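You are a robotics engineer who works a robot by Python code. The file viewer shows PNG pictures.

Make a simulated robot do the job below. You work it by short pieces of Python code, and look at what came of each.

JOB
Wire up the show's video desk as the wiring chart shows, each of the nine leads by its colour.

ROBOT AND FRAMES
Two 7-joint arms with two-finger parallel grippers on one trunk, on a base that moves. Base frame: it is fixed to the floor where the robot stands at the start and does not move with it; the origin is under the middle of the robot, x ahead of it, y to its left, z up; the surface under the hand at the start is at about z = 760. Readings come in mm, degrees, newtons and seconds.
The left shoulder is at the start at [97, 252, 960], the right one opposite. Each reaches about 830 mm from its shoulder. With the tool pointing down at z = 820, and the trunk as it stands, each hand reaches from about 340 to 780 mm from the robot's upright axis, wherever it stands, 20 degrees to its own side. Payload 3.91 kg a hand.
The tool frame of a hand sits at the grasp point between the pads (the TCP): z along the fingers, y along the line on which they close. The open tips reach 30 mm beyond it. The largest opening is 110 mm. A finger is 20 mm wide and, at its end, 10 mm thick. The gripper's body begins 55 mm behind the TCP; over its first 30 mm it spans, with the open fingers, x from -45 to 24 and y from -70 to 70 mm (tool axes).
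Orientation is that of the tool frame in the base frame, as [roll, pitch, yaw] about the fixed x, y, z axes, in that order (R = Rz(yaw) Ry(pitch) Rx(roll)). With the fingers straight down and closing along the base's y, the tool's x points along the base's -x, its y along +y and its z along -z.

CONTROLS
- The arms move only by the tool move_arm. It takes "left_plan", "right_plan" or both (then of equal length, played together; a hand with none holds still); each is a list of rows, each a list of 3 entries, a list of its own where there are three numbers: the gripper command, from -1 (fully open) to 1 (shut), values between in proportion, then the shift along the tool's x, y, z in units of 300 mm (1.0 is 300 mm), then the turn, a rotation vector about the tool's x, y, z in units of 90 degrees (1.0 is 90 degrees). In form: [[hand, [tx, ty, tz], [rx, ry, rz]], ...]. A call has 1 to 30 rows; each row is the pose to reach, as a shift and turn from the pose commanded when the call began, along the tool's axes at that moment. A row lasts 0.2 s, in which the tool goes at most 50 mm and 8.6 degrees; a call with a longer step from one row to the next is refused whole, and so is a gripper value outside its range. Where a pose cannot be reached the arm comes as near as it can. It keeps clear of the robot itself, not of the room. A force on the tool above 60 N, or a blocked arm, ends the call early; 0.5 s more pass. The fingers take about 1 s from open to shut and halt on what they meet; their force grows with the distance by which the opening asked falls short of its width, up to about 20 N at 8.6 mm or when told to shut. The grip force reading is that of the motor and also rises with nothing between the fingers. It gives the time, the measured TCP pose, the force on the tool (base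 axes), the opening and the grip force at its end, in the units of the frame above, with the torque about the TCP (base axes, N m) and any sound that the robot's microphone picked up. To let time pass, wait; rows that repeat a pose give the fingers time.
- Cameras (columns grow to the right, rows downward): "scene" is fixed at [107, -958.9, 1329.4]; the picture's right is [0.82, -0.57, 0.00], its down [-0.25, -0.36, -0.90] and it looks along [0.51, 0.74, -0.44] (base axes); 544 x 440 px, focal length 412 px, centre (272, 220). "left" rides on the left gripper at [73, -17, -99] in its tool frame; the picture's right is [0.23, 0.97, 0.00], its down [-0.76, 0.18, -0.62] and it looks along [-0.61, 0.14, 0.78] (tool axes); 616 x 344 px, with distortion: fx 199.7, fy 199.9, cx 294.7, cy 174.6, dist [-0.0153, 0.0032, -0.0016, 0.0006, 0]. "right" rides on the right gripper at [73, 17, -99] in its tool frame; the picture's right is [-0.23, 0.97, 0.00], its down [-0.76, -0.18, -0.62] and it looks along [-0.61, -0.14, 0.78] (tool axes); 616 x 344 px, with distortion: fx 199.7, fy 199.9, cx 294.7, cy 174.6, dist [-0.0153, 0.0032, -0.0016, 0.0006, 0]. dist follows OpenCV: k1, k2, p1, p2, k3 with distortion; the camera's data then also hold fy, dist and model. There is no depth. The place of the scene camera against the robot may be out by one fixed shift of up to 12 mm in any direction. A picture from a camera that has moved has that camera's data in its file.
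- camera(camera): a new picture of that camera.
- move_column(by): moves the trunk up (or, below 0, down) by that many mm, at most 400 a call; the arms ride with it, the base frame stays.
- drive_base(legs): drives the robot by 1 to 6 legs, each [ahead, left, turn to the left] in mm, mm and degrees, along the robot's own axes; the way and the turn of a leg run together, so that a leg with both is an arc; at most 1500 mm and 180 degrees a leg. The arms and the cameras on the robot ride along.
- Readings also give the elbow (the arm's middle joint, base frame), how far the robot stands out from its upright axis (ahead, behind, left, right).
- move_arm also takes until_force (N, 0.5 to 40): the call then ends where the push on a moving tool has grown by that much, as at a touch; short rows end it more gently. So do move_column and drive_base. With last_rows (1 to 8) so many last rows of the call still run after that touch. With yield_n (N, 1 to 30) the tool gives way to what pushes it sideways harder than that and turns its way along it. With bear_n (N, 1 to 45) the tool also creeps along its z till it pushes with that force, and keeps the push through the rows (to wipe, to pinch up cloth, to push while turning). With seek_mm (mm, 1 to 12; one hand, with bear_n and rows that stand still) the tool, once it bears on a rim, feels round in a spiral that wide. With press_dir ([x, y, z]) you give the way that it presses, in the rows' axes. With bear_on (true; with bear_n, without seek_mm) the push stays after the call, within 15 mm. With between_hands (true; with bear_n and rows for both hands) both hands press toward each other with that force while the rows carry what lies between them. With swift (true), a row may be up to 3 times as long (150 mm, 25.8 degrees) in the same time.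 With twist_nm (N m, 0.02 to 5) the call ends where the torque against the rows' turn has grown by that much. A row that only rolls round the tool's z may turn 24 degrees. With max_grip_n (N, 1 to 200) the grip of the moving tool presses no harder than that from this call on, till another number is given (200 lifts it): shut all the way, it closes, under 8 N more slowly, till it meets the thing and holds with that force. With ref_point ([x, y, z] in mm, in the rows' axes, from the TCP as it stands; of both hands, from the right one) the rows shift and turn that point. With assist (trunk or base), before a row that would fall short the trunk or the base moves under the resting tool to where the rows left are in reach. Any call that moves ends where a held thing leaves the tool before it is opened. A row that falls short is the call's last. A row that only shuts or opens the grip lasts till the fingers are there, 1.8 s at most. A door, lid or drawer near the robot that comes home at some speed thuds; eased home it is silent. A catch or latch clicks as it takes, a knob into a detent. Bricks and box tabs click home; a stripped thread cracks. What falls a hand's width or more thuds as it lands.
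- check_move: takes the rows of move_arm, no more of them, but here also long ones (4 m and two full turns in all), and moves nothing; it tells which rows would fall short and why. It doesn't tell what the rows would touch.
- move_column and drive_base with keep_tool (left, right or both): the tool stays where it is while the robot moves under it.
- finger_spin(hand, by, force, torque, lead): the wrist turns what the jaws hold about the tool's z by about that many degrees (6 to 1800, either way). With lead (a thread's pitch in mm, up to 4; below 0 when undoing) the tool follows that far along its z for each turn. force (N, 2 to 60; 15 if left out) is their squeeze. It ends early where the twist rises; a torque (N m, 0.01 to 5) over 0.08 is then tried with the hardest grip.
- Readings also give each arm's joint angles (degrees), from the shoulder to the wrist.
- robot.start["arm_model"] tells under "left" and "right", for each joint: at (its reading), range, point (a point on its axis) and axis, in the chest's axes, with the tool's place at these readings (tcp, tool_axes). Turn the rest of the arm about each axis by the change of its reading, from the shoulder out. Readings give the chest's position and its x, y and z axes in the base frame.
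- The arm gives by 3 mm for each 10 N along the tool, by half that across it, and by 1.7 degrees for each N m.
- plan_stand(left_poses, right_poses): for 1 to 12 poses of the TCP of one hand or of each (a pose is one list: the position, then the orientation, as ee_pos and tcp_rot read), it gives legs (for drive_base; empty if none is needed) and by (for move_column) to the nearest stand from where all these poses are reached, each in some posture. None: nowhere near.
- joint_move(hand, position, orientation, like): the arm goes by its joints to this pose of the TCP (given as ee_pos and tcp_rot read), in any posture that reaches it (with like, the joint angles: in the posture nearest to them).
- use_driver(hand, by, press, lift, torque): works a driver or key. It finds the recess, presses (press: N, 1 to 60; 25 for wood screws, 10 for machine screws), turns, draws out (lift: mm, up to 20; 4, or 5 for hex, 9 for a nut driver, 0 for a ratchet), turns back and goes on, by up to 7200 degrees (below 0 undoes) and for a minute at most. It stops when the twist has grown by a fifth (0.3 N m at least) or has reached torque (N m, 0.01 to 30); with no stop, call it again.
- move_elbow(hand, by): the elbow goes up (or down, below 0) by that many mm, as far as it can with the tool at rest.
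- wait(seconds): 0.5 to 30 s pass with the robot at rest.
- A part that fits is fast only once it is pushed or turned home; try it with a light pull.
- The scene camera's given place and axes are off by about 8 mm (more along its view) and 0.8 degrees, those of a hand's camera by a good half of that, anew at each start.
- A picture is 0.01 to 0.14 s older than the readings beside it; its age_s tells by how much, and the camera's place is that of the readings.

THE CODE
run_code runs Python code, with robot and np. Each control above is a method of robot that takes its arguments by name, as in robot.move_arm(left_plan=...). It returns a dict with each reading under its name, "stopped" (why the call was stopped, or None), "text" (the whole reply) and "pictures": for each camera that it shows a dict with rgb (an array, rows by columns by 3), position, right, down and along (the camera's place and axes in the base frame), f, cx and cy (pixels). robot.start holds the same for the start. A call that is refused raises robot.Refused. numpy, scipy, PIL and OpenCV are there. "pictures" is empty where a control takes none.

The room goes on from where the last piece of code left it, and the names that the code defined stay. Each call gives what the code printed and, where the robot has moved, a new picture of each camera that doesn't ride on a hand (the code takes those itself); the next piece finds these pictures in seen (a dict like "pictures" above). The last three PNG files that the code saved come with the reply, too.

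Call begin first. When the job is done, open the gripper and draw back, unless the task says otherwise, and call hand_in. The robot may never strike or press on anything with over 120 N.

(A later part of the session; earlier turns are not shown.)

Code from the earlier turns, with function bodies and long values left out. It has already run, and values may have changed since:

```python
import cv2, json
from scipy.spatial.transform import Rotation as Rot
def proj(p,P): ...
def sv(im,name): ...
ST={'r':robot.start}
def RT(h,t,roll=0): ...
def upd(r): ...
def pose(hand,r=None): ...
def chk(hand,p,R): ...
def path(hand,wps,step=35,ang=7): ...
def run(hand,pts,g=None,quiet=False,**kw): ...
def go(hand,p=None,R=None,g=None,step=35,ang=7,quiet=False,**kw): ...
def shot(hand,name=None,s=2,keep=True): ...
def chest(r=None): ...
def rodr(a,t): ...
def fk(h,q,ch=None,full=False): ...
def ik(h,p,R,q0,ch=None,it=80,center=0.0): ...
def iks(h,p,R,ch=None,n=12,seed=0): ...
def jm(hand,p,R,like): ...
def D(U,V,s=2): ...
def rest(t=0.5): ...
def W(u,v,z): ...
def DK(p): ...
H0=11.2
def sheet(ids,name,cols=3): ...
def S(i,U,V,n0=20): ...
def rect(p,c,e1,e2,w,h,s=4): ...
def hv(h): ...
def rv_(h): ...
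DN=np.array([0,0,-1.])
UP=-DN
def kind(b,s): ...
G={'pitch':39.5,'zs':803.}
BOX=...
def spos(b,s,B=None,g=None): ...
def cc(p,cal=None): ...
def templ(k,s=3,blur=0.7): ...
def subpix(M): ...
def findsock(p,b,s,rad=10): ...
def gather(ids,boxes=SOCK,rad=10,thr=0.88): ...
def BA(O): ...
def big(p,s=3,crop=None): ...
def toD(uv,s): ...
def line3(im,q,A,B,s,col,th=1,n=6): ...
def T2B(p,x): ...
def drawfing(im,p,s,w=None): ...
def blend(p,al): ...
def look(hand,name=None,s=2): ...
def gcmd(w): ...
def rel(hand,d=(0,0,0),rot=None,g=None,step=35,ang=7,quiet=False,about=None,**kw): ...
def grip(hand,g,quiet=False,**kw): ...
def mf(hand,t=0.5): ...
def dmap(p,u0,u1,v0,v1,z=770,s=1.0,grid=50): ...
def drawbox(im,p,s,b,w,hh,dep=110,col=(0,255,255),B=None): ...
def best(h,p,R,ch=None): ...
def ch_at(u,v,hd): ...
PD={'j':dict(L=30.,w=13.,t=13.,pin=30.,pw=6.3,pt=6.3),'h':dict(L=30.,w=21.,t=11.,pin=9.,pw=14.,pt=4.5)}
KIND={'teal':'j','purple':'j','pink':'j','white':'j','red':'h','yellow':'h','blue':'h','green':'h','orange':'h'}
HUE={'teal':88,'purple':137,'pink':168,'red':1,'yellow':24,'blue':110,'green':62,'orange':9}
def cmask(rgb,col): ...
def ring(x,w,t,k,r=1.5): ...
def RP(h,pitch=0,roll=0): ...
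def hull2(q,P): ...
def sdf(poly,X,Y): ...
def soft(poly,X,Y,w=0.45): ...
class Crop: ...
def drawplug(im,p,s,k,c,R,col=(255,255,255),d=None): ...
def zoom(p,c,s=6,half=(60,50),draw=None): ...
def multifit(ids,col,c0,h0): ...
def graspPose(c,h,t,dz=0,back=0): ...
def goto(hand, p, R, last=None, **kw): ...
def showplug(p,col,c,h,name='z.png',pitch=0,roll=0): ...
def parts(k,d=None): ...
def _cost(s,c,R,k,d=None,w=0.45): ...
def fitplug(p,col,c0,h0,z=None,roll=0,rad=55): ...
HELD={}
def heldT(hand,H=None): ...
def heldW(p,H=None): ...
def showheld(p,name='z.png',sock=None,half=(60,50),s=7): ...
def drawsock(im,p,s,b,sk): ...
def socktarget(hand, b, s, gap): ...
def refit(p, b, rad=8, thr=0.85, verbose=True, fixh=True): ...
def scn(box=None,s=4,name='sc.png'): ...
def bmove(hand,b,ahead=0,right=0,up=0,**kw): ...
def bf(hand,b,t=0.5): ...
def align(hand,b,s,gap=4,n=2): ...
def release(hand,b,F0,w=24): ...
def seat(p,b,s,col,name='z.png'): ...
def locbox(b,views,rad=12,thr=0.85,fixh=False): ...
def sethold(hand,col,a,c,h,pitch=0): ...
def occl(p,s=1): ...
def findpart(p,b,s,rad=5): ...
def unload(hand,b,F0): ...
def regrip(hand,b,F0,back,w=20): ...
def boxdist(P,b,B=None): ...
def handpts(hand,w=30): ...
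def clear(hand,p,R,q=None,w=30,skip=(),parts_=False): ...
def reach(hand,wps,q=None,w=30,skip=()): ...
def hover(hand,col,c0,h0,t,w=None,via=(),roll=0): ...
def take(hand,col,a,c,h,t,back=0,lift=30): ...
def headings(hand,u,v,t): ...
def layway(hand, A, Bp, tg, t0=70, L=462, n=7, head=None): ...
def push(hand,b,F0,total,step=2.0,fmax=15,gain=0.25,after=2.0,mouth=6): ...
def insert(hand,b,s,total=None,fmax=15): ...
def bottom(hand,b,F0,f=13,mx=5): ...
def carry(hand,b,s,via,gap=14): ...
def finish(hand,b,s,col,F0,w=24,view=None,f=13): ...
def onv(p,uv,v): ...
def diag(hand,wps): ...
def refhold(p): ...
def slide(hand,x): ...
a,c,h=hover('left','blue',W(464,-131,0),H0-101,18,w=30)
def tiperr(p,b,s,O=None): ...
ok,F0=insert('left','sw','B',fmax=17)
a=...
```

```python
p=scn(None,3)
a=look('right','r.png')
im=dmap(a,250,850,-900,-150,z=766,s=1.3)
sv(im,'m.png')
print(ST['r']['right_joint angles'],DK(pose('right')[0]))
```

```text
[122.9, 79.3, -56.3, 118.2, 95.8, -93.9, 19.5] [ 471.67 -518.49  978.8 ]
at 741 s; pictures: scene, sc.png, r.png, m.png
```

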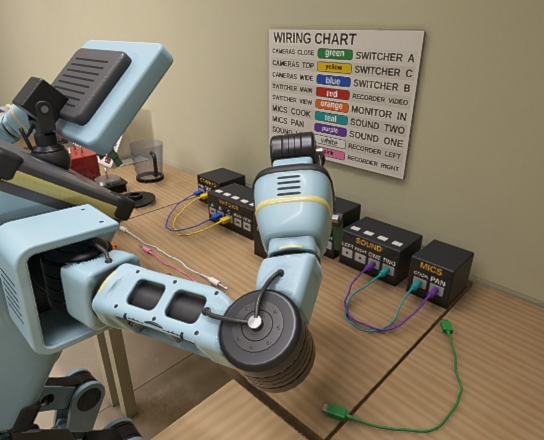

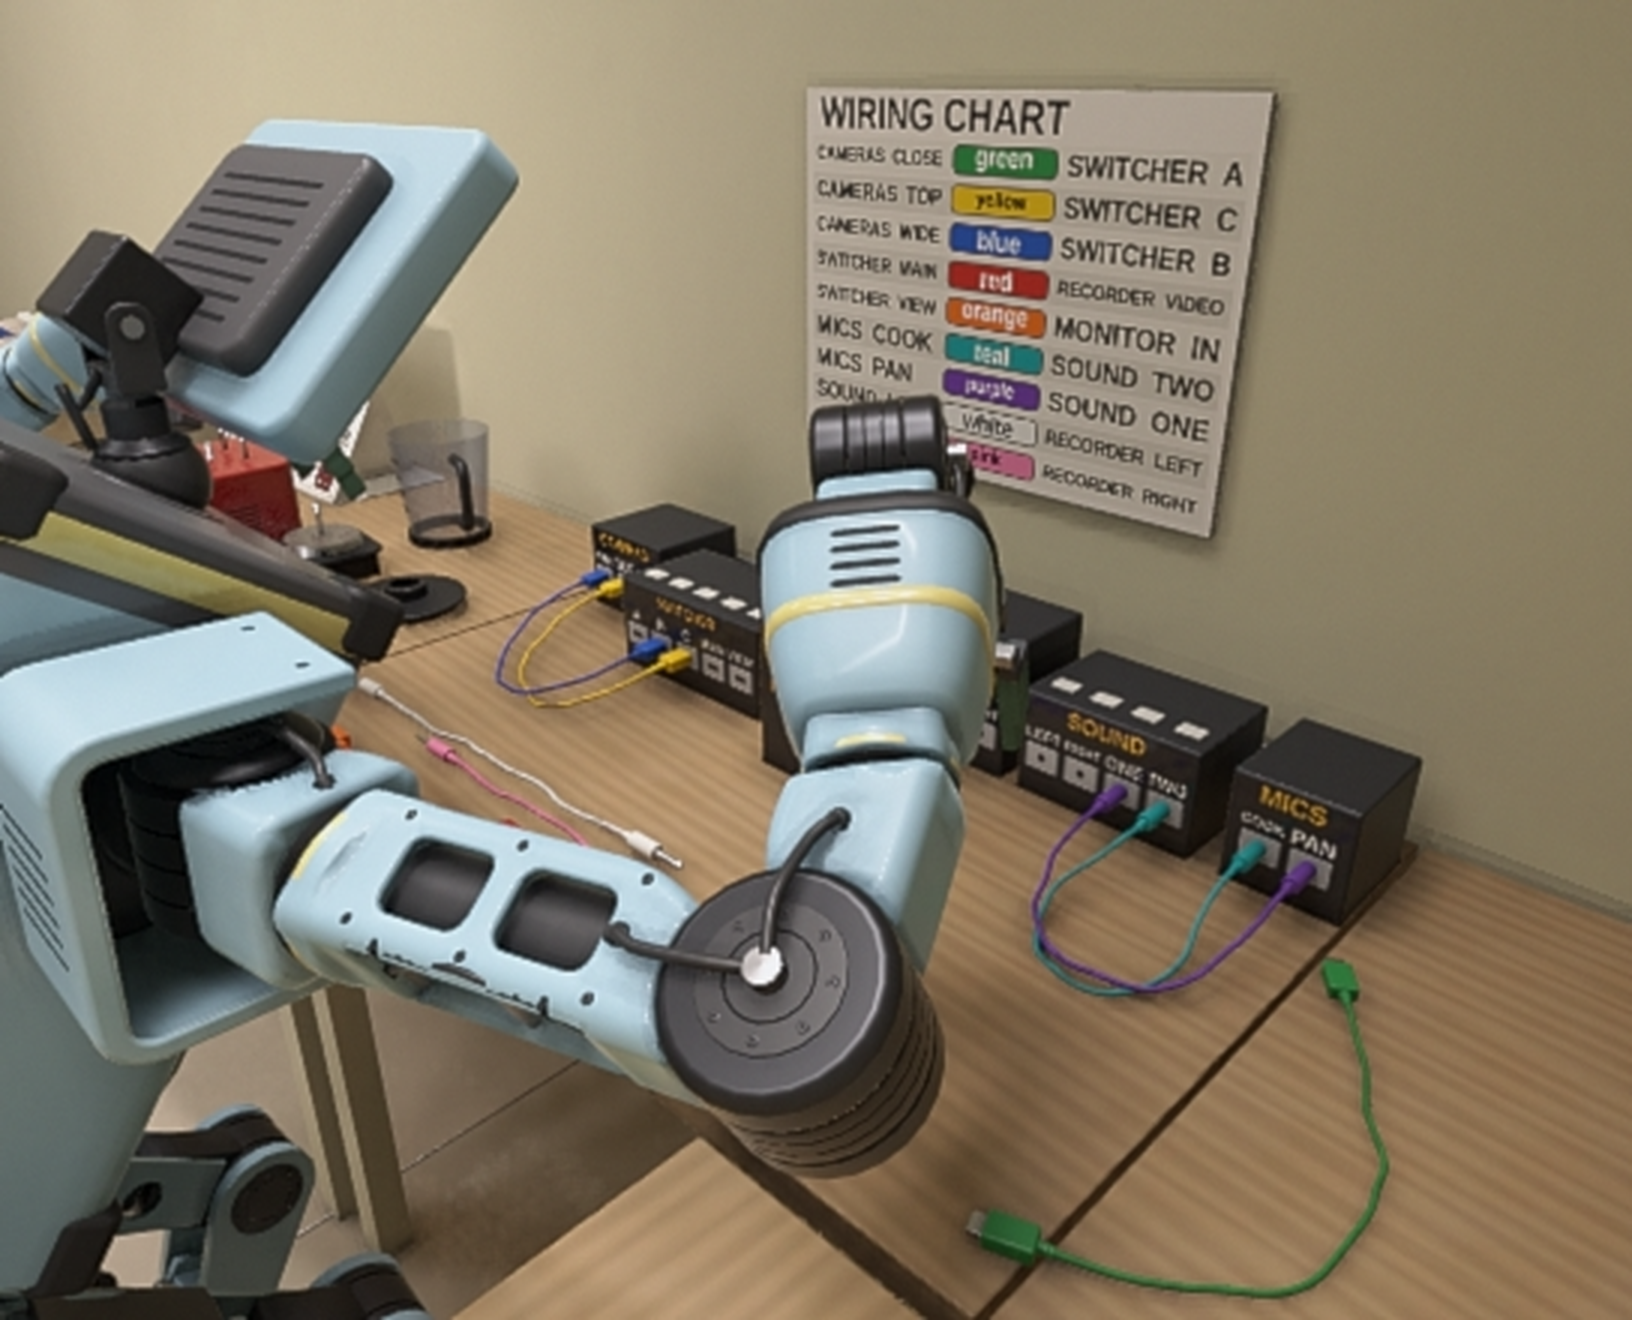

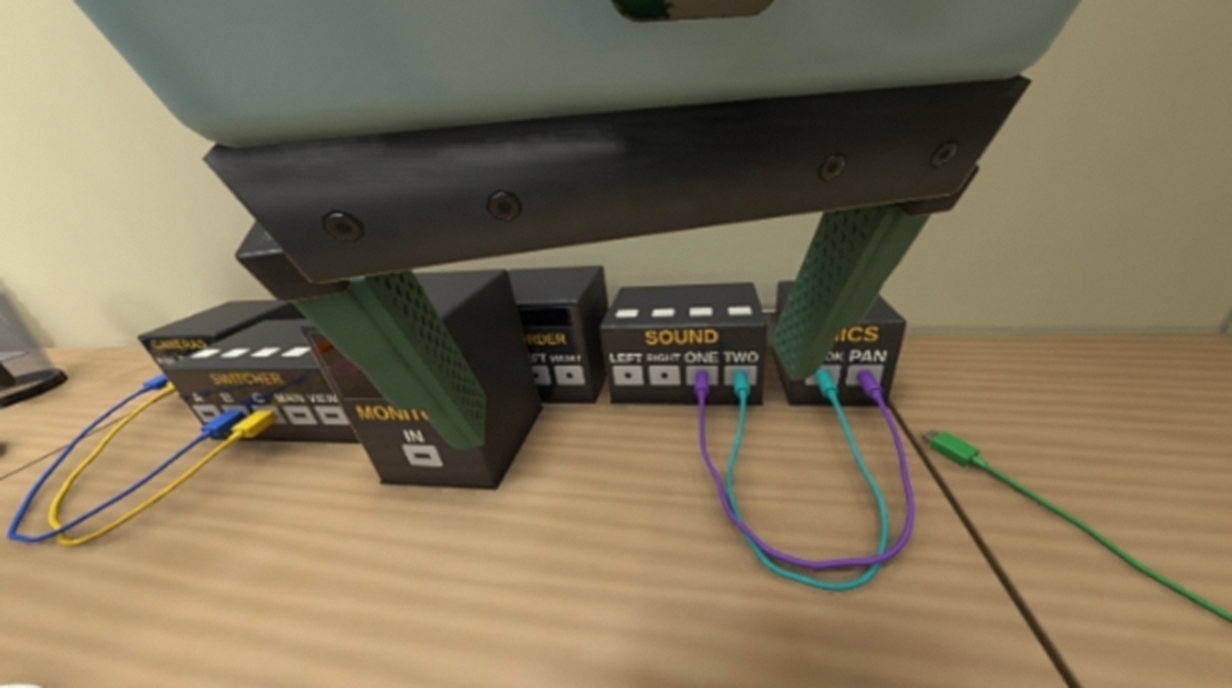

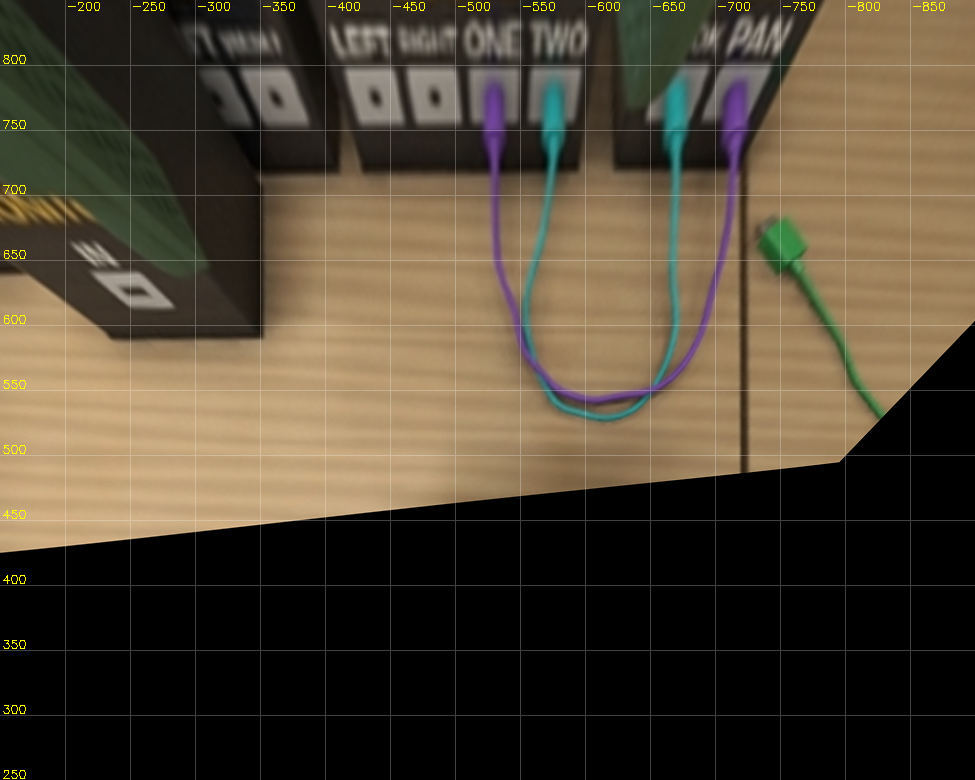

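```python
import linecache
ks=[k for k in linecache.cache if not k.startswith('/')]
for t in(16,20,25,30):
    c=spos('sw','A')-hv(BOX['sw'][2])*15
    p,R=graspPose(c,BOX['sw'][2],t);p[2]+=G['zs']-768
    q,e,mg=best('right',p,R);print('A right',t,round(e),round(mg),q.round(),clear('right',p,R,q,24),chk('right',p,R)['text'][:150])
for u,v,hh in((490,-400,-103),(480,-360,-105),(470,-330,-110)):
  for t in(16,18):
    p,R=graspPose(W(u,v,768),H0+hh,t);q,e,mg=best('left',p,R);print('F left',u,v,t,round(e),round(mg),clear('left',p,R,q,31),chk('left',p,R)['text'][:150])
for t in(16,18,20):
    c=spos('cam','C')-hv(BOX['cam'][2])*15
    p,R=graspPose(c,BOX['cam'][2],t);p[2]+=G['zs']-768
    q,e,mg=best('left',p,R);print('CLOSE left',t,round(e),round(mg),clear('left',p,R,q,27))
for t in (16,20):
    p,R=graspPose(W(328,-712,768),H0+107,t);q,e,mg=best('right',p,R);print('N',t,round(e),round(mg),q.round())
```

```text
A right 16 0 3 [128. -20. -90.  40.  77. -83.  60.] (3.3, 'sw', 'hand[-10 -12  27]') right hand would fall short: row 1 (row 1: the arm would meet the robot's body; short by 23.0 mm and 1.0 degrees; no clear posture reaches the last po
A right 20 0 5 [127. -18. -90.  47.  73. -82.  65.] (3.3, 'sw', 'hand[-10 -12  27]') right hand would fall short: row 1 (row 1: the arm would meet the robot's body; short by 14.0 mm and 0.0 degrees; no clear posture reaches the last po
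A right 25 0 7 [127. -16. -91.  54.  68. -81.  71.] (3.4, 'sw', 'hand[-10 -12  27]') right hand would fall short: row 1 (row 1: the arm would meet the robot's body; short by 5.0 mm and 0.0 degrees; no clear posture reaches the last pos
A right 30 0 9 [126. -14. -91.  60.  62. -80.  75.] (3.5, 'sw', 'hand[-10 -12  27]') every row is in reach
F left 490 -400 16 33 0 (33.9, 'mon', 'hand[  24   56 -130]') left hand would fall short: row 1 (row 1: the arm would meet the robot's body; short by 56.0 mm and 8.0 degrees; no clear posture reaches the last pos
F left 490 -400 18 36 0 (32.7, 'mon', 'hand[  24   56 -130]') left hand would fall short: row 1 (row 1: the arm would meet the robot's body; short by 50.0 mm and 8.0 degrees; no clear posture reaches the last pos
F left 480 -360 16 0 5 (42.1, 'mon', 'hand[  24   56 -130]') left hand would fall short: row 1 (row 1: the arm would meet the robot's body; short by 15.0 mm and 3.0 degrees; no clear posture reaches the last pos
F left 480 -360 18 0 6 (40.8, 'mon', 'hand[  24   56 -130]') left hand would fall short: row 1 (row 1: the arm would meet the robot's body; short by 9.0 mm and 2.0 degrees; no clear posture reaches the last pose
F left 470 -330 16 0 11 (48.2, 'mon', 'hand[  24   56 -130]') every row is in reach
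F left 470 -330 18 0 12 (46.6, 'mon', 'hand[  24   56 -130]') every row is in reach
CLOSE left 16 0 37 (3.3, 'cam', 'hand[-10 -23  27]')
CLOSE left 18 0 39 (3.3, 'cam', 'hand[-10  23  27]')
CLOSE left 20 0 40 (3.3, 'cam', 'hand[-10 -23  27]')
N 16 0 26 [ 109.  104.  -80.   99.  108.  -89. -113.]
N 20 0 25 [ 108.  103.  -80.   95.  111.  -90. -115.]
at 741 s; pictures: scene
```

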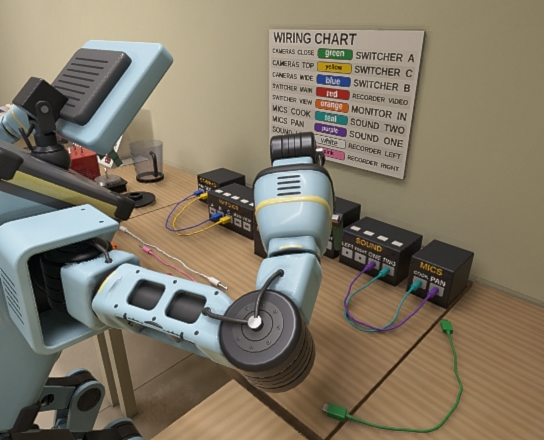

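```python
r=go('left',W(400,170,1000),RT(H0,25),quiet=True)
r=upd(robot.drive_base(legs=[[0,70,0]]));print(r['text'][:1500])
a=look('right');locbox('snd',[a]);locbox('mon',[a],fixh=True);locbox('sw',[a])
```

```text
time: 743.5
left_ee_pos: [345.6, 315.6, 1001.5]
left_tcp_rot: [179.8, 24.8, -168.9]
left_ft_force: [-0.2, -0.1, -0.7]
left_wrist_torque: [0.04, -0.01, 0.01]
left_width: 99.3
left_gripper_force: 0.0
left_joint angles: [143.5, 72.0, -67.6, 135.8, 99.5, -102.4, 64.1]
left_elbow: [105.9, 528.0, 1042.2]
right_ee_pos: [548.7, -350.1, 979.3]
right_tcp_rot: [-179.8, 24.6, -148.5]
right_ft_force: [1.1, 0.4, -0.3]
right_wrist_torque: [0.0, -0.02, 0.01]
right_width: 110.0
right_gripper_force: 0.0
right_joint angles: [122.9, 79.3, -56.3, 118.2, 95.8, -93.9, 19.5]
right_elbow: [297.8, -590.9, 1009.7]
trunk travel left (down, up): [-253.0, 261.0]
robot x, y, heading: [11.1, -60.8, 11.2]
stands out: [512.0, 321.0, 630.0, 646.0]
chest position: [82.9, -47.4, 1005.9]
chest axes: [[0.7928, 0.1579, -0.5886], [-0.1956, 0.9807, -0.0004], [0.5772, 0.1154, 0.8084]]
snd face [ 723.38 -511.34] h 11.6 n 2 res 0.02 | from start [ 0.56 -0.95] 1.1 mm 0.7 deg
mon face [ 592.12 -289.43] h 11.2 n 1 res 0.00 | from start [-0.71 -1.1 ] 1.3 mm 0.0 deg
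sw face [641.79 -67.21] h 11.7 n 2 res 0.07 | from start [-0.6 -2.3] 2.4 mm -0.5 deg
at 744 s; pictures: scene
```

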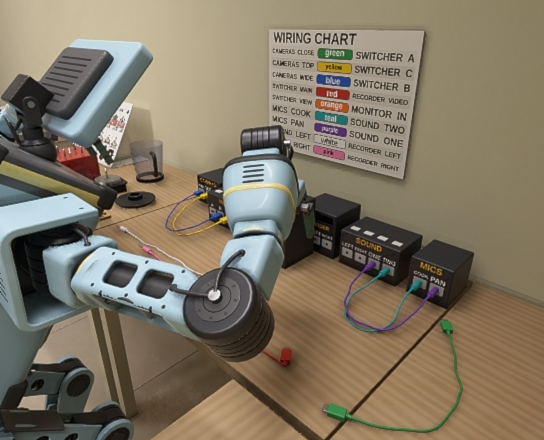

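```python
a,c,h=hover('right','green',W(328,-712,0),H0+107,20,w=32,via=[(W(420,-640,930),RT(H0+60,20))])
```

```text
reach err 0.0 margin 12.9 clear (148.8, 'mon', 'hand[-10  26  27]') [ 466. -467.  975.] q [  95.   99.  -70.   78.  112.  -93. -128.]
fit [ 326.8  -715.82  767.75] h 118.3 sc 0.06
POOR FIT
at 748 s; pictures: scene, z.png
```

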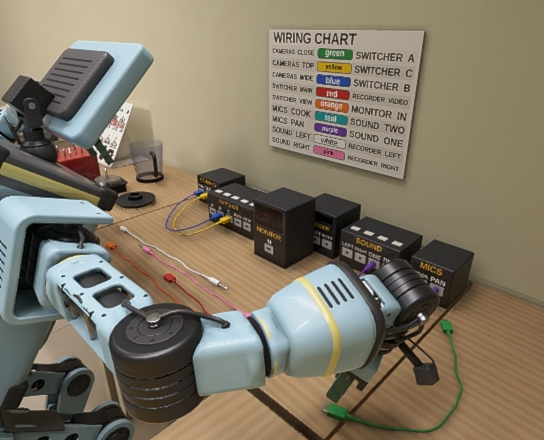

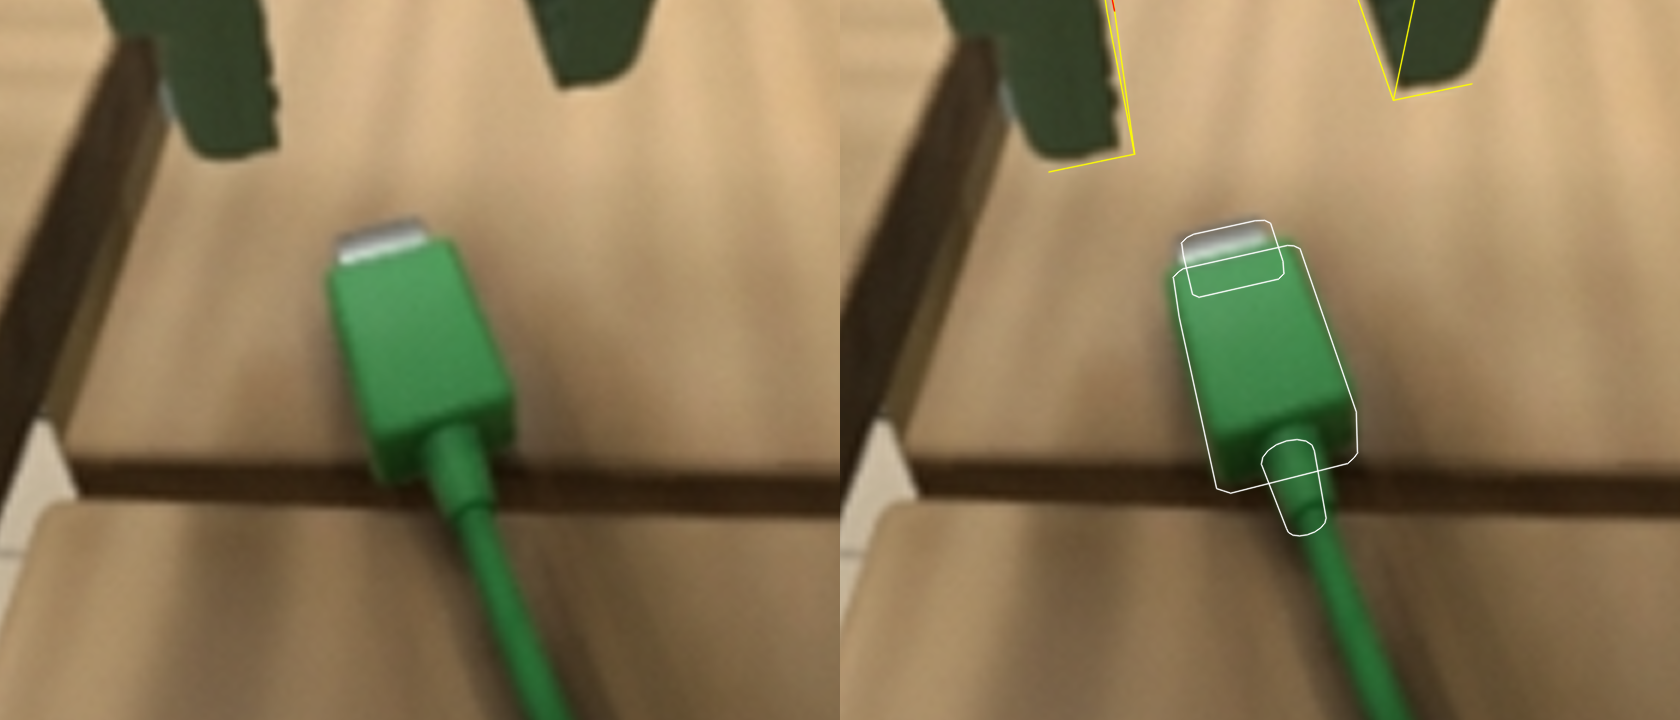

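```python
for k in ks:
    src=''.join(linecache.cache[k][2])
    if 'class Crop' in src: S=src
i=S.index('class Crop');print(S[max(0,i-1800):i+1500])
uv=proj(cc(a),c).round().astype(int);print(a['rgb'][uv[1]-3:uv[1]+3,uv[0]-3:uv[0]+3].mean((0,1)))
```

```text
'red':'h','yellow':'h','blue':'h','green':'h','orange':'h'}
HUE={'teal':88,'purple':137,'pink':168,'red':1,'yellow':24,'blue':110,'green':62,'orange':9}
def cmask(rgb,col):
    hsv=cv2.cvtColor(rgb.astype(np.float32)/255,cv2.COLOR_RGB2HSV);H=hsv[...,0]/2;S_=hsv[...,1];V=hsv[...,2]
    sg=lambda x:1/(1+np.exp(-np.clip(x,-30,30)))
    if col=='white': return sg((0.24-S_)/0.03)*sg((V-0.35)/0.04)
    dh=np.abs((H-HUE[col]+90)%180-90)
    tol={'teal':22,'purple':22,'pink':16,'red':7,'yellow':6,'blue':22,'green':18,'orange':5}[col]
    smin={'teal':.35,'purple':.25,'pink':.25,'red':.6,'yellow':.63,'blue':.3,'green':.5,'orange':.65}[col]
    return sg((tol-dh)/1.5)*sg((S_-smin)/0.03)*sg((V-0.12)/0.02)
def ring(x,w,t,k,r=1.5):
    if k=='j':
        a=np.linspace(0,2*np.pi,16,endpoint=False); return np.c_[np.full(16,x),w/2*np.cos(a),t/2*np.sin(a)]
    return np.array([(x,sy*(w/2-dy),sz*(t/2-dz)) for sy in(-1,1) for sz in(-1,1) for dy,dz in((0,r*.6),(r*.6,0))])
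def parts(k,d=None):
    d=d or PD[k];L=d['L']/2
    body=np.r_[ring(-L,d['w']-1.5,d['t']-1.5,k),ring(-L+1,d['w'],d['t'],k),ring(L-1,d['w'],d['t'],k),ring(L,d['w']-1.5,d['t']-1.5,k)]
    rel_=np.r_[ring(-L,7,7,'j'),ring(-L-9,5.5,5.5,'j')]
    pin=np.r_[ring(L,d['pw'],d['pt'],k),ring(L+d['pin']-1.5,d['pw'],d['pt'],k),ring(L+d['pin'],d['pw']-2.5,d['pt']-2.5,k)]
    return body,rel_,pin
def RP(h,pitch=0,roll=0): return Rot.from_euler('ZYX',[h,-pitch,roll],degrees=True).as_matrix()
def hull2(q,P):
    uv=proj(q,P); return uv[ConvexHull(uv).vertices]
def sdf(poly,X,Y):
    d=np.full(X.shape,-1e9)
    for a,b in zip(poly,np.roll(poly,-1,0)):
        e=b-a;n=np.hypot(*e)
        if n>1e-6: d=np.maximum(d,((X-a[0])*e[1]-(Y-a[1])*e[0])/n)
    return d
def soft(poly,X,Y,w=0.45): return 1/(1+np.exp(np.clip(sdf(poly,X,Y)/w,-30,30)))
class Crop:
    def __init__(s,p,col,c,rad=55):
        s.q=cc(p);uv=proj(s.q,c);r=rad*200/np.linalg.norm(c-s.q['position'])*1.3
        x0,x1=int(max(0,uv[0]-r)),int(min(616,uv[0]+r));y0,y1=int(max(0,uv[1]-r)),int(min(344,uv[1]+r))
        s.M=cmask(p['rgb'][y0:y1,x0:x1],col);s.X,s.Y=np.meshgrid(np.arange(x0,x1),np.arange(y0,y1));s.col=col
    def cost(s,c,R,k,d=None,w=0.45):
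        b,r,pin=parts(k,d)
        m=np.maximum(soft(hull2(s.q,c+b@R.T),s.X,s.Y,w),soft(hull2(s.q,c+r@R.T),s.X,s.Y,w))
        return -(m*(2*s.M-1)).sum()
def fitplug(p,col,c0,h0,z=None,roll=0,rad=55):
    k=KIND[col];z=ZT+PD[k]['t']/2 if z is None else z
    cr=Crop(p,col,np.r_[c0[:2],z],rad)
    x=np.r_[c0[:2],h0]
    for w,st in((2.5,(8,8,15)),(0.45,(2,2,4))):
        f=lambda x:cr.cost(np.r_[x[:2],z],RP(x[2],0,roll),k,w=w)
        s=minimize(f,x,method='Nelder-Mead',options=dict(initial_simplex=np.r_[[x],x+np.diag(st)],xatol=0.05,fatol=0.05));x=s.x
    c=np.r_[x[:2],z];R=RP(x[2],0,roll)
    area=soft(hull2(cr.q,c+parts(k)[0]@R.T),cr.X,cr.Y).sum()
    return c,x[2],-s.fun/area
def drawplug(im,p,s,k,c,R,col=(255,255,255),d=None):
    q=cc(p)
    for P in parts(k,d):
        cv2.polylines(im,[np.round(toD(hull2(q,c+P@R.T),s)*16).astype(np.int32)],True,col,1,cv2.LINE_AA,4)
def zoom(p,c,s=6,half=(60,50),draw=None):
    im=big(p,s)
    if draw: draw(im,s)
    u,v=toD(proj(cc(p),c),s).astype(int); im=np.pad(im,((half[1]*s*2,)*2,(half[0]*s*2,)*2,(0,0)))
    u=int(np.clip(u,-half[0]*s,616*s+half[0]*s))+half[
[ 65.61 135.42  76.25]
at 748 s; pictures: none, as the robot has not moved
```

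```python
HUE['green']=65
def cmask(rgb,col):
    hsv=cv2.cvtColor(rgb.astype(np.float32)/255,cv2.COLOR_RGB2HSV);H=hsv[...,0]/2;S_=hsv[...,1];V=hsv[...,2]
    sg=lambda x:1/(1+np.exp(-np.clip(x,-30,30)))
    if col=='white': return sg((0.24-S_)/0.03)*sg((V-0.35)/0.04)
    dh=np.abs((H-HUE[col]+90)%180-90)
    tol={'teal':22,'purple':22,'pink':16,'red':7,'yellow':6,'blue':22,'green':20,'orange':5}[col]
    smin={'teal':.35,'purple':.25,'pink':.25,'red':.6,'yellow':.63,'blue':.3,'green':.33,'orange':.65}[col]
    m=sg((tol-dh)/1.5)*sg((S_-smin)/0.03)*sg((V-0.12)/0.02)
    if col=='green':
        f=rgb.astype(np.float32);m=m*sg((f[...,1]-f[...,0]-17)/2.5)
    return m
c,h,sc=fitplug(a,'green',c,h);print(DK(c),h,sc)
p,R=graspPose(c,h,20,dz=15)
r=goto('right',p,R,a,quiet=True,step=15)
a=look('right');c,h,sc=fitplug(a,'green',c,h);print(DK(c),h,sc);showplug(a,'green',c,h)
sv((cmask(a['rgb'],'green')[::-1,::-1]*255).astype(np.uint8),'mk.png')
```

```text
[ 326.29 -714.58  767.75] 121.33419941943325 0.8352530118899669
[ 325.09 -713.05  767.75] 120.96765273679625 0.8028426635657985
at 749 s; pictures: scene, z.png, mk.png
```

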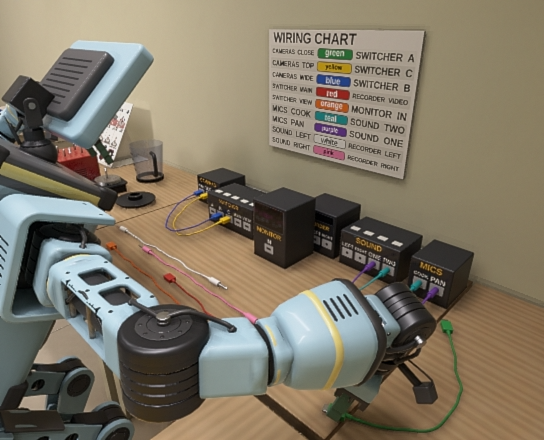

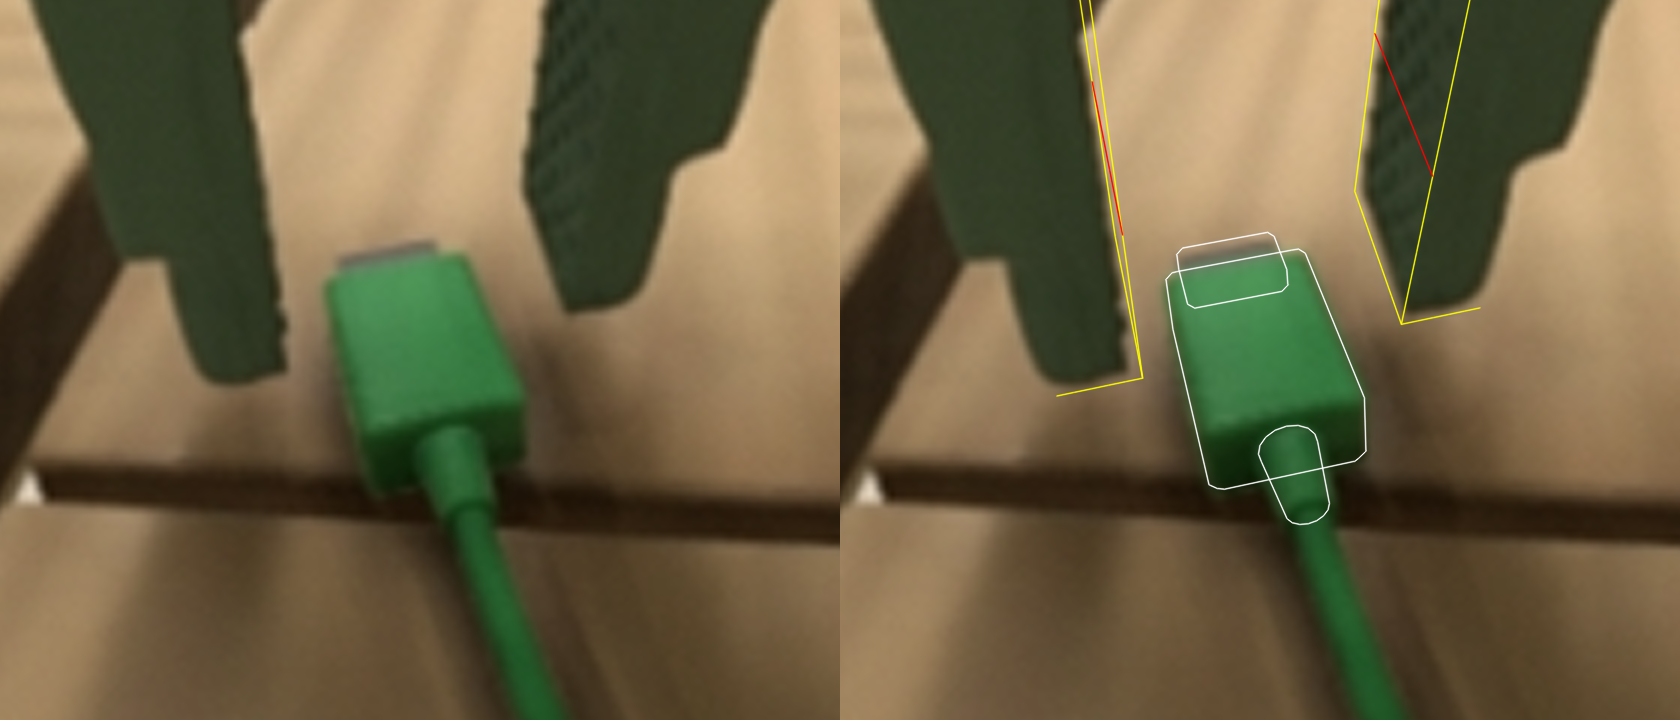

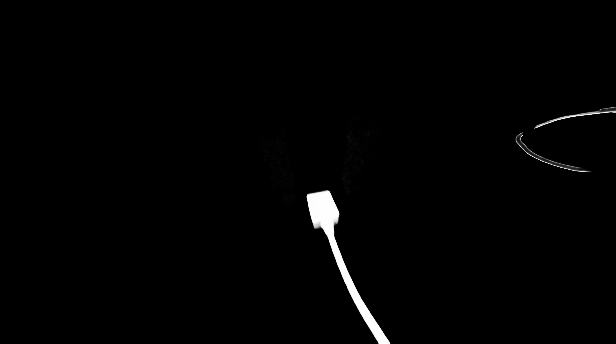

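```python
a=take('right','green',a,c-hv(h)*1.0,h,20);x=refhold(a)
Wh=[(W(400,-760,930),RT(H0+90,30)),(W(480,-760,1080),RT(H0+65,50)),(W(520,-740,1250),RT(H0+50,72))]
print(reach('right',Wh,w=19))
Wl=layway('right',(450,-350),(598,12,800),20,t0=78,L=440,head=H0+62)
for p,R in Wl: print(DK(p))
top=(Wl[0][0]+UP*35,Wl[0][1]);via=[(W(490,-550,1260),RT(H0+55,75)),top]
reach('right',Wh+via+Wl+[socktarget('right','sw','A',40),socktarget('right','sw','A',-4)],w=19)
```

```text
touch True dz -0.9
in tool [-0.31 -0.99 25.86] dh 0.1 ahead 9.2
width 19.1
width 19.1
slide in hand -1.0
reach err 146.2 margin 0.0 clear (288.7, 'mic', 'hand[ 10 -19  27]') [ 453. -760. 1030.] q [ 163.   52. -124.    2.  164. -113.  -73.]
False
[ 462.43 -326.62 1220.5 ]
[ 484.04 -274.04 1193.43]
[ 505.68 -221.38 1161.63]
[ 527.33 -168.72 1126.85]
[ 548.94 -116.12 1089.84]
[ 570.52  -63.58 1049.8 ]
[ 592.08  -11.08 1003.04]
reach err 146.2 margin 0.0 clear (11.5, 'sw', 'hand[-10 -19  27]') [611.  12. 824.] q [126.  -2. -88.  69.  70. -86.  72.]
at 754 s; pictures: scene, z.png
```

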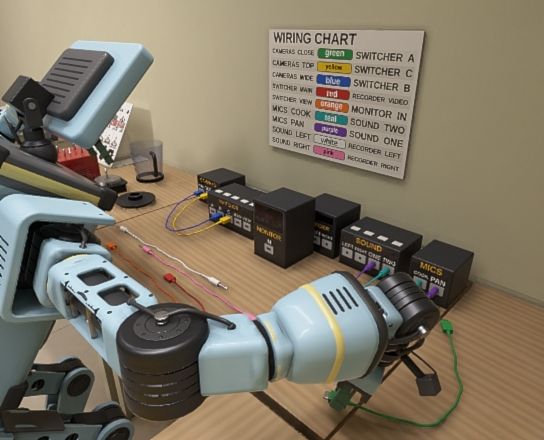

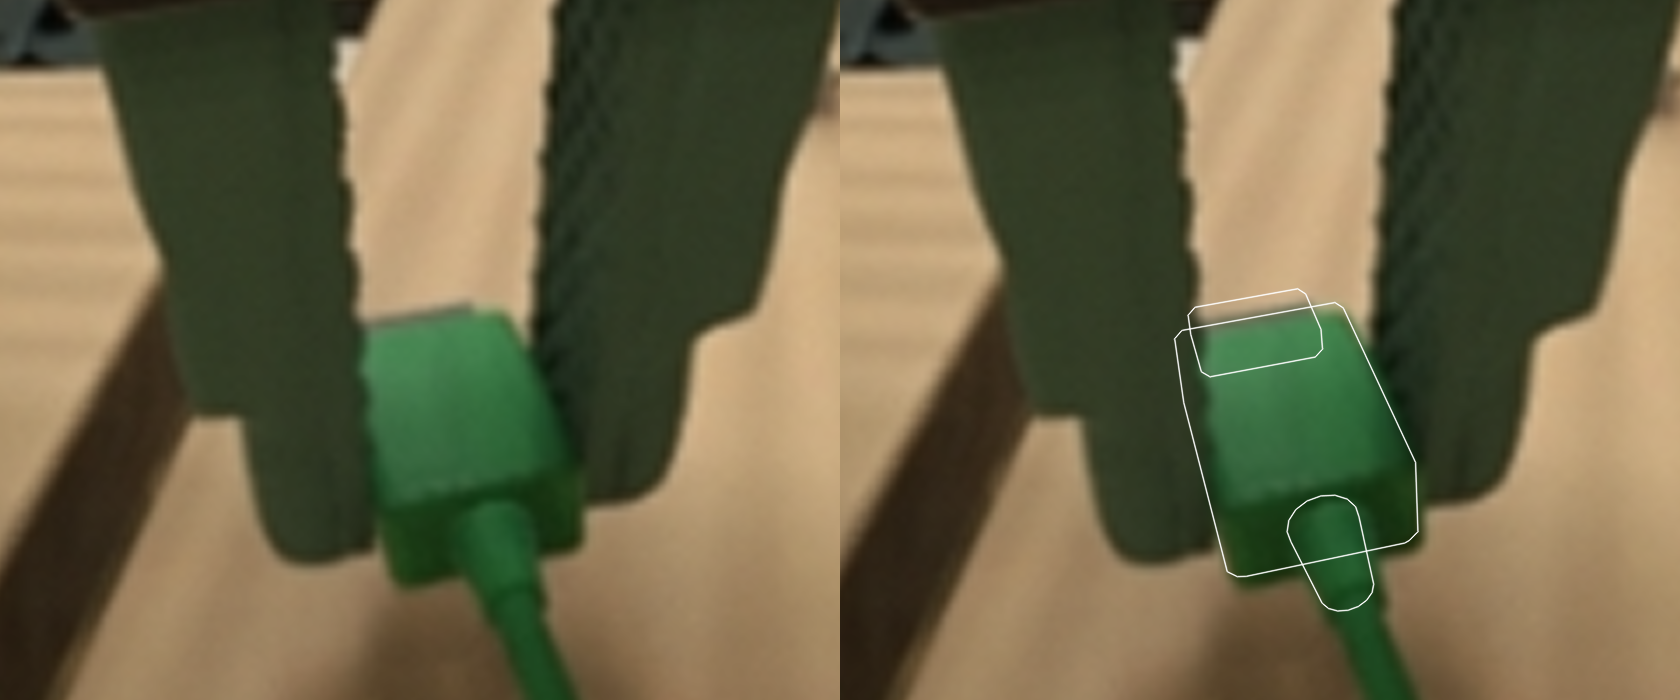

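```python
slide('right',x)
for Wh in ([(W(390,-720,880),RT(H0+70,22)),(W(460,-730,1000),RT(H0+20,35)),(W(500,-730,1130),RT(H0-5,55)),(W(510,-720,1250),RT(H0-10,72))],
           [(W(390,-720,880),RT(H0+70,22)),(W(460,-720,1000),RT(H0+30,35)),(W(490,-700,1130),RT(H0+15,55)),(W(500,-680,1250),RT(H0+15,72))]):
    print(reach('right',Wh,w=19))
    via=[(W(490,-550,1260),RT(H0+35,75)),top]
    print(reach('right',Wh+via+Wl+[socktarget('right','sw','A',40),socktarget('right','sw','A',-4)],w=19))
```

```text
reach err 0.0 margin 14.1 clear (266.2, 'mic', 'hand[-10 -19  27]') [ 460. -730. 1000.] q [136.  72. -31.  74.  66. -83.  -2.]
True
reach err 0.0 margin 14.1 clear (10.5, 'sw', 'hand[-10 -19  27]') [612.  12. 824.] q [125.  -2. -87.  69.  69. -86.  71.]
True
reach err 0.0 margin 14.1 clear (264.4, 'mic', 'hand[-10 -19  27]') [ 460. -720. 1000.] q [139.  71. -31.  66.  89. -89. -19.]
True
reach err 0.0 margin 14.1 clear (10.5, 'sw', 'hand[-10 -19  27]') [612.  12. 824.] q [125.  -2. -87.  69.  69. -86.  71.]
True
at 754 s; pictures: none, as the robot has not moved
```

```python
Wh=[(W(390,-720,880),RT(H0+70,22)),(W(460,-730,1000),RT(H0+30,35)),(W(510,-730,1130),RT(H0+10,55)),(W(520,-720,1260),RT(H0+10,72))]
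if reach('right',Wh,w=19):
    r=run('right',path('right',Wh,step=14,ang=3)); r=rest(2); scn((300,100,544,440),4)
```

```text
reach err 0.0 margin 14.1 clear (264.7, 'mic', 'hand[-10 -19  27]') [ 460. -730. 1000.] q [147.  66. -33.  53.  79. -89. -26.]
t=764.8 stopped=None
 right p=[647.4, -603.0, 1258.5] rpy=[-178.8, 72.1, -157.9] F=[-0.5, -0.5, -1.2] T=[0.03, 0.02, 0.01] w=19.1 gf=20.1 q=[145.7, 67.5, -35.0, 55.4, 81.2, -87.2, -24.3]
 extra: {"right joints allow a turn about the tool's z of": [200.0, -140.0]}
at 767 s; pictures: scene, sc.png
```

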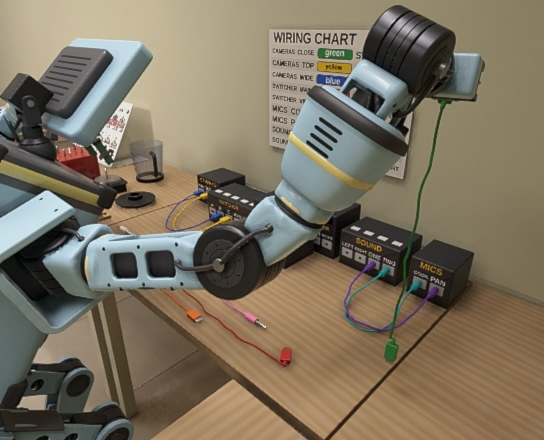

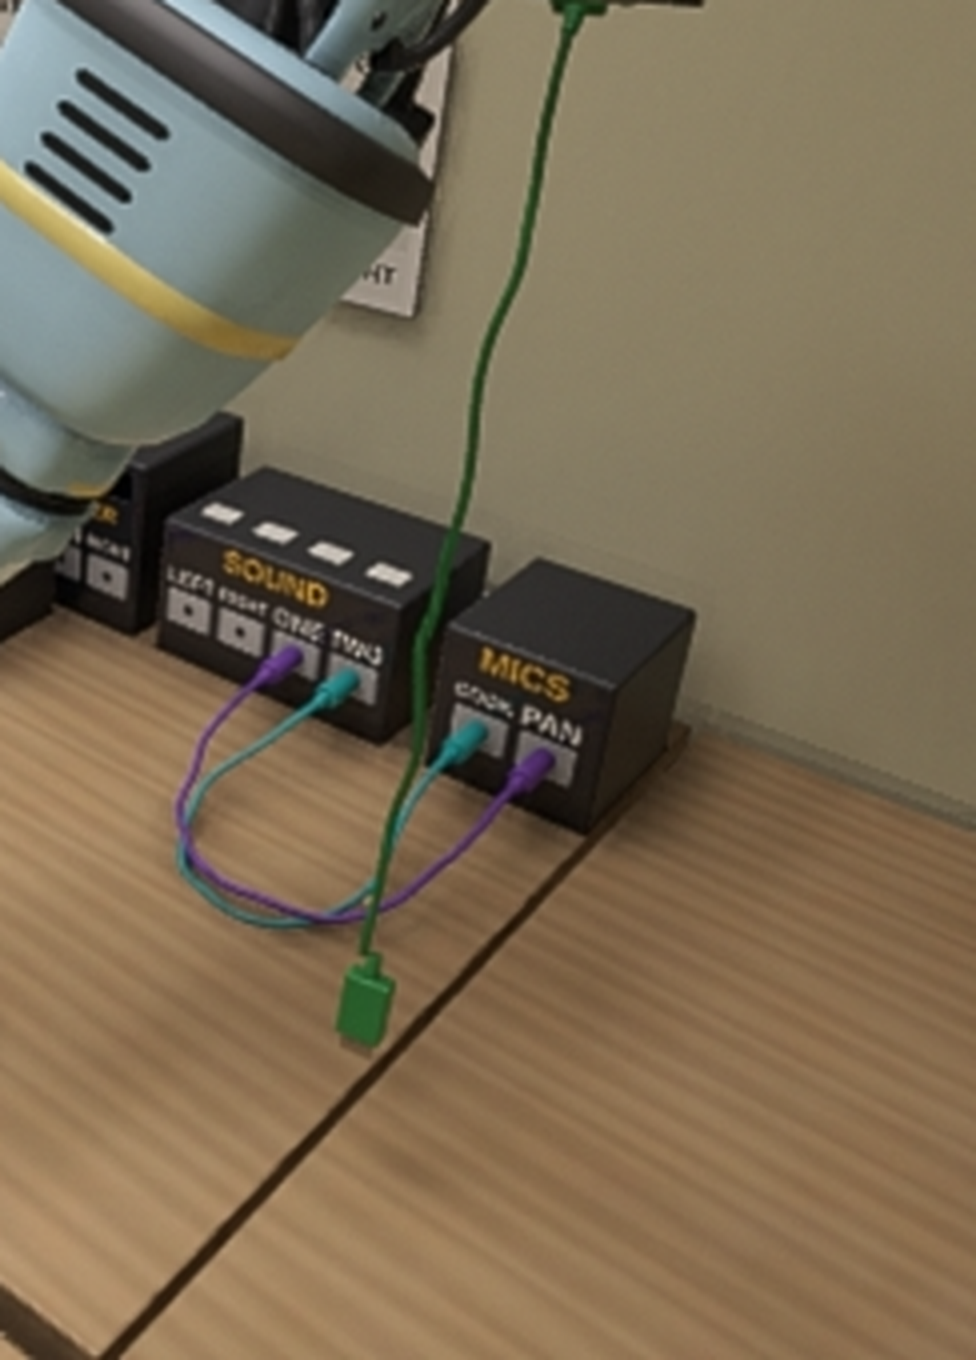

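```python
Wl=layway('right',(455,-345),(590,12,800),20,t0=78,L=440,head=H0+62)
top=(Wl[0][0]+UP*35,Wl[0][1]);via=[(W(490,-550,1260),RT(H0+35,75)),top]
if reach('right',via+Wl,w=19):
    r=run('right',path('right',via,step=12,ang=3)); r=rest(2.5); scn((150,150,350,350),5); a=look('left','l.png')
```

```text
reach err 0.0 margin 26.8 clear (125.3, 'mon', 'arm') [ 586.  -10. 1010.] q [124.  17. -62.  91.  80. -71.  11.]
t=778.5 stopped=None
 right p=[521.3, -225.9, 1255.6] rpy=[-179.4, 78.3, -106.3] F=[-0.5, -0.3, 0.1] T=[0.02, 0.01, -0.01] w=19.1 gf=20.3 q=[123.0, 54.5, -21.7, 101.8, 113.5, -75.9, -1.2]
 extra: {"right joints allow a turn about the tool's z of": [180.0, -170.0]}
at 782 s; pictures: scene, sc.png, l.png
```

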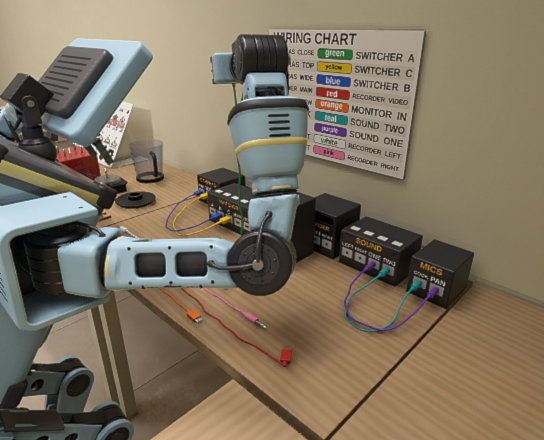

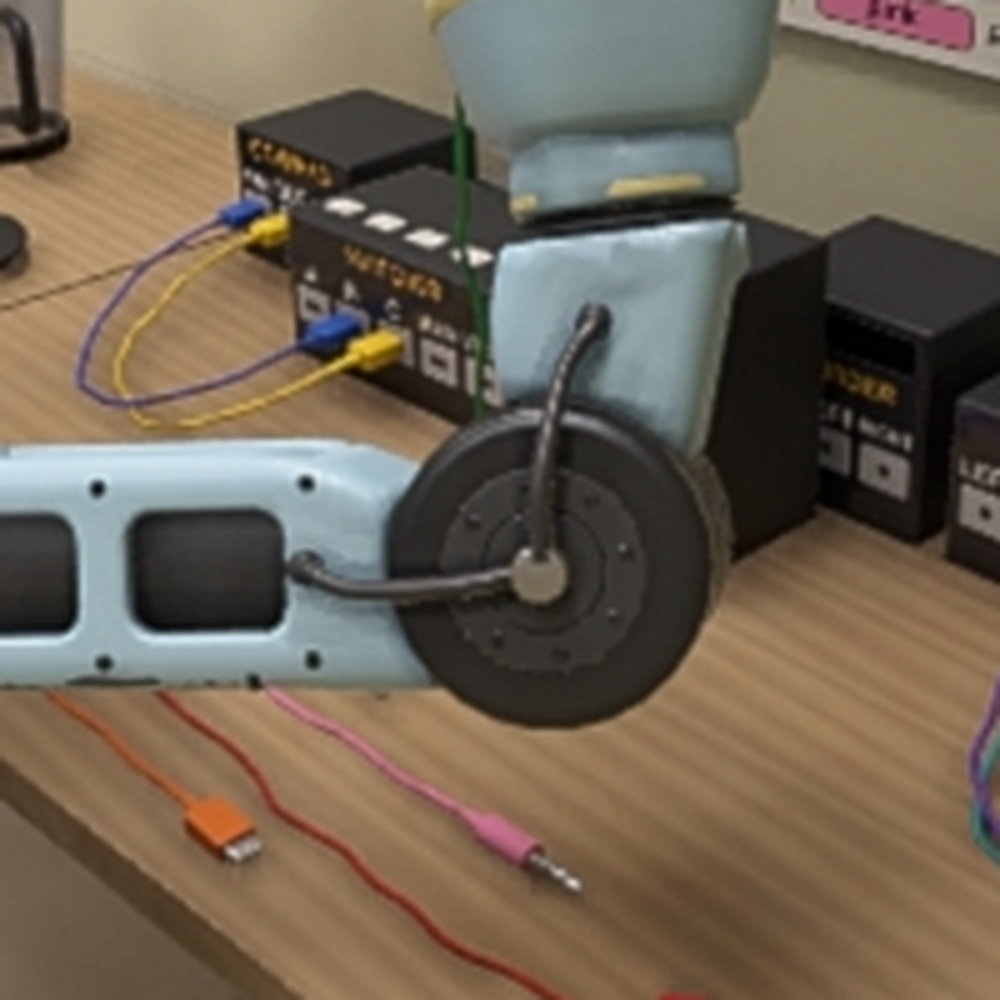

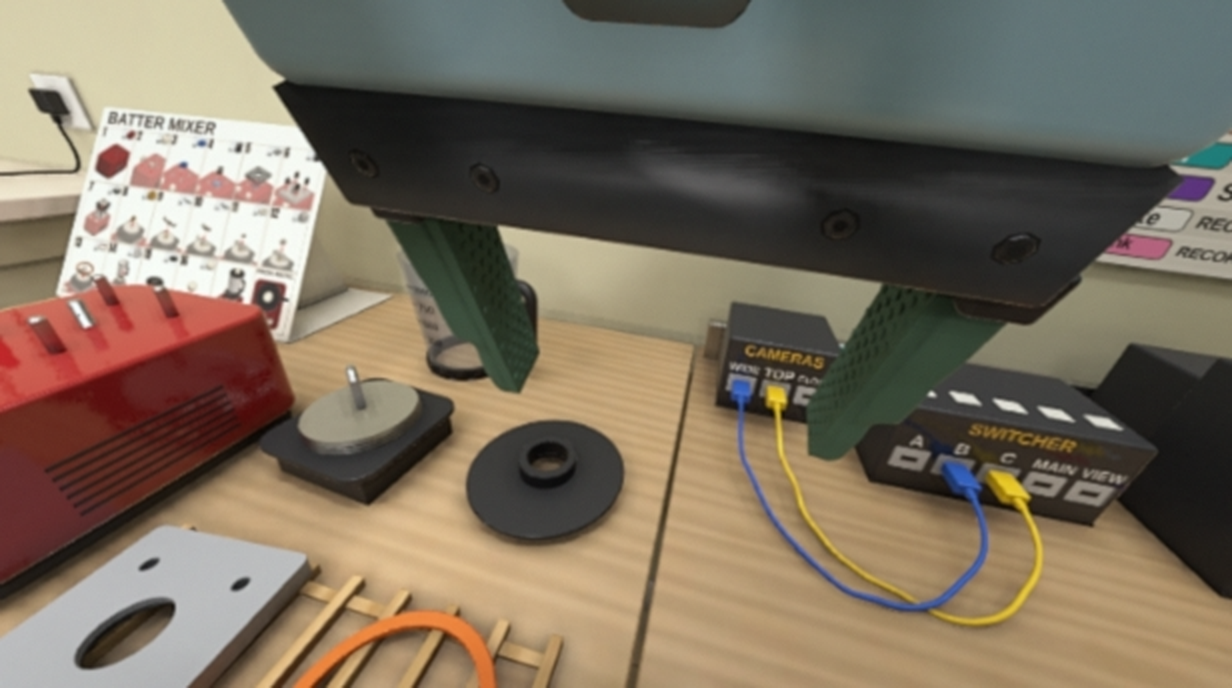

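```python
Wp=[(W(420,170,960),RT(H0-70,20))]
if reach('left',Wp,w=100):
    r=run('left',path('left',Wp),quiet=True)
    a=look('left','l.png');sv(zoom(a,W(455,-345,800),12,(45,35)),'z.png')
```

```text
reach err 0.0 margin 8.6 clear (221.3, 'sw', 'hand[-10  60  27]') [420. 170. 960.] q [131.  64. -67. 126. 110. -91.  -4.]
at 789 s; pictures: scene, l.png, z.png
```

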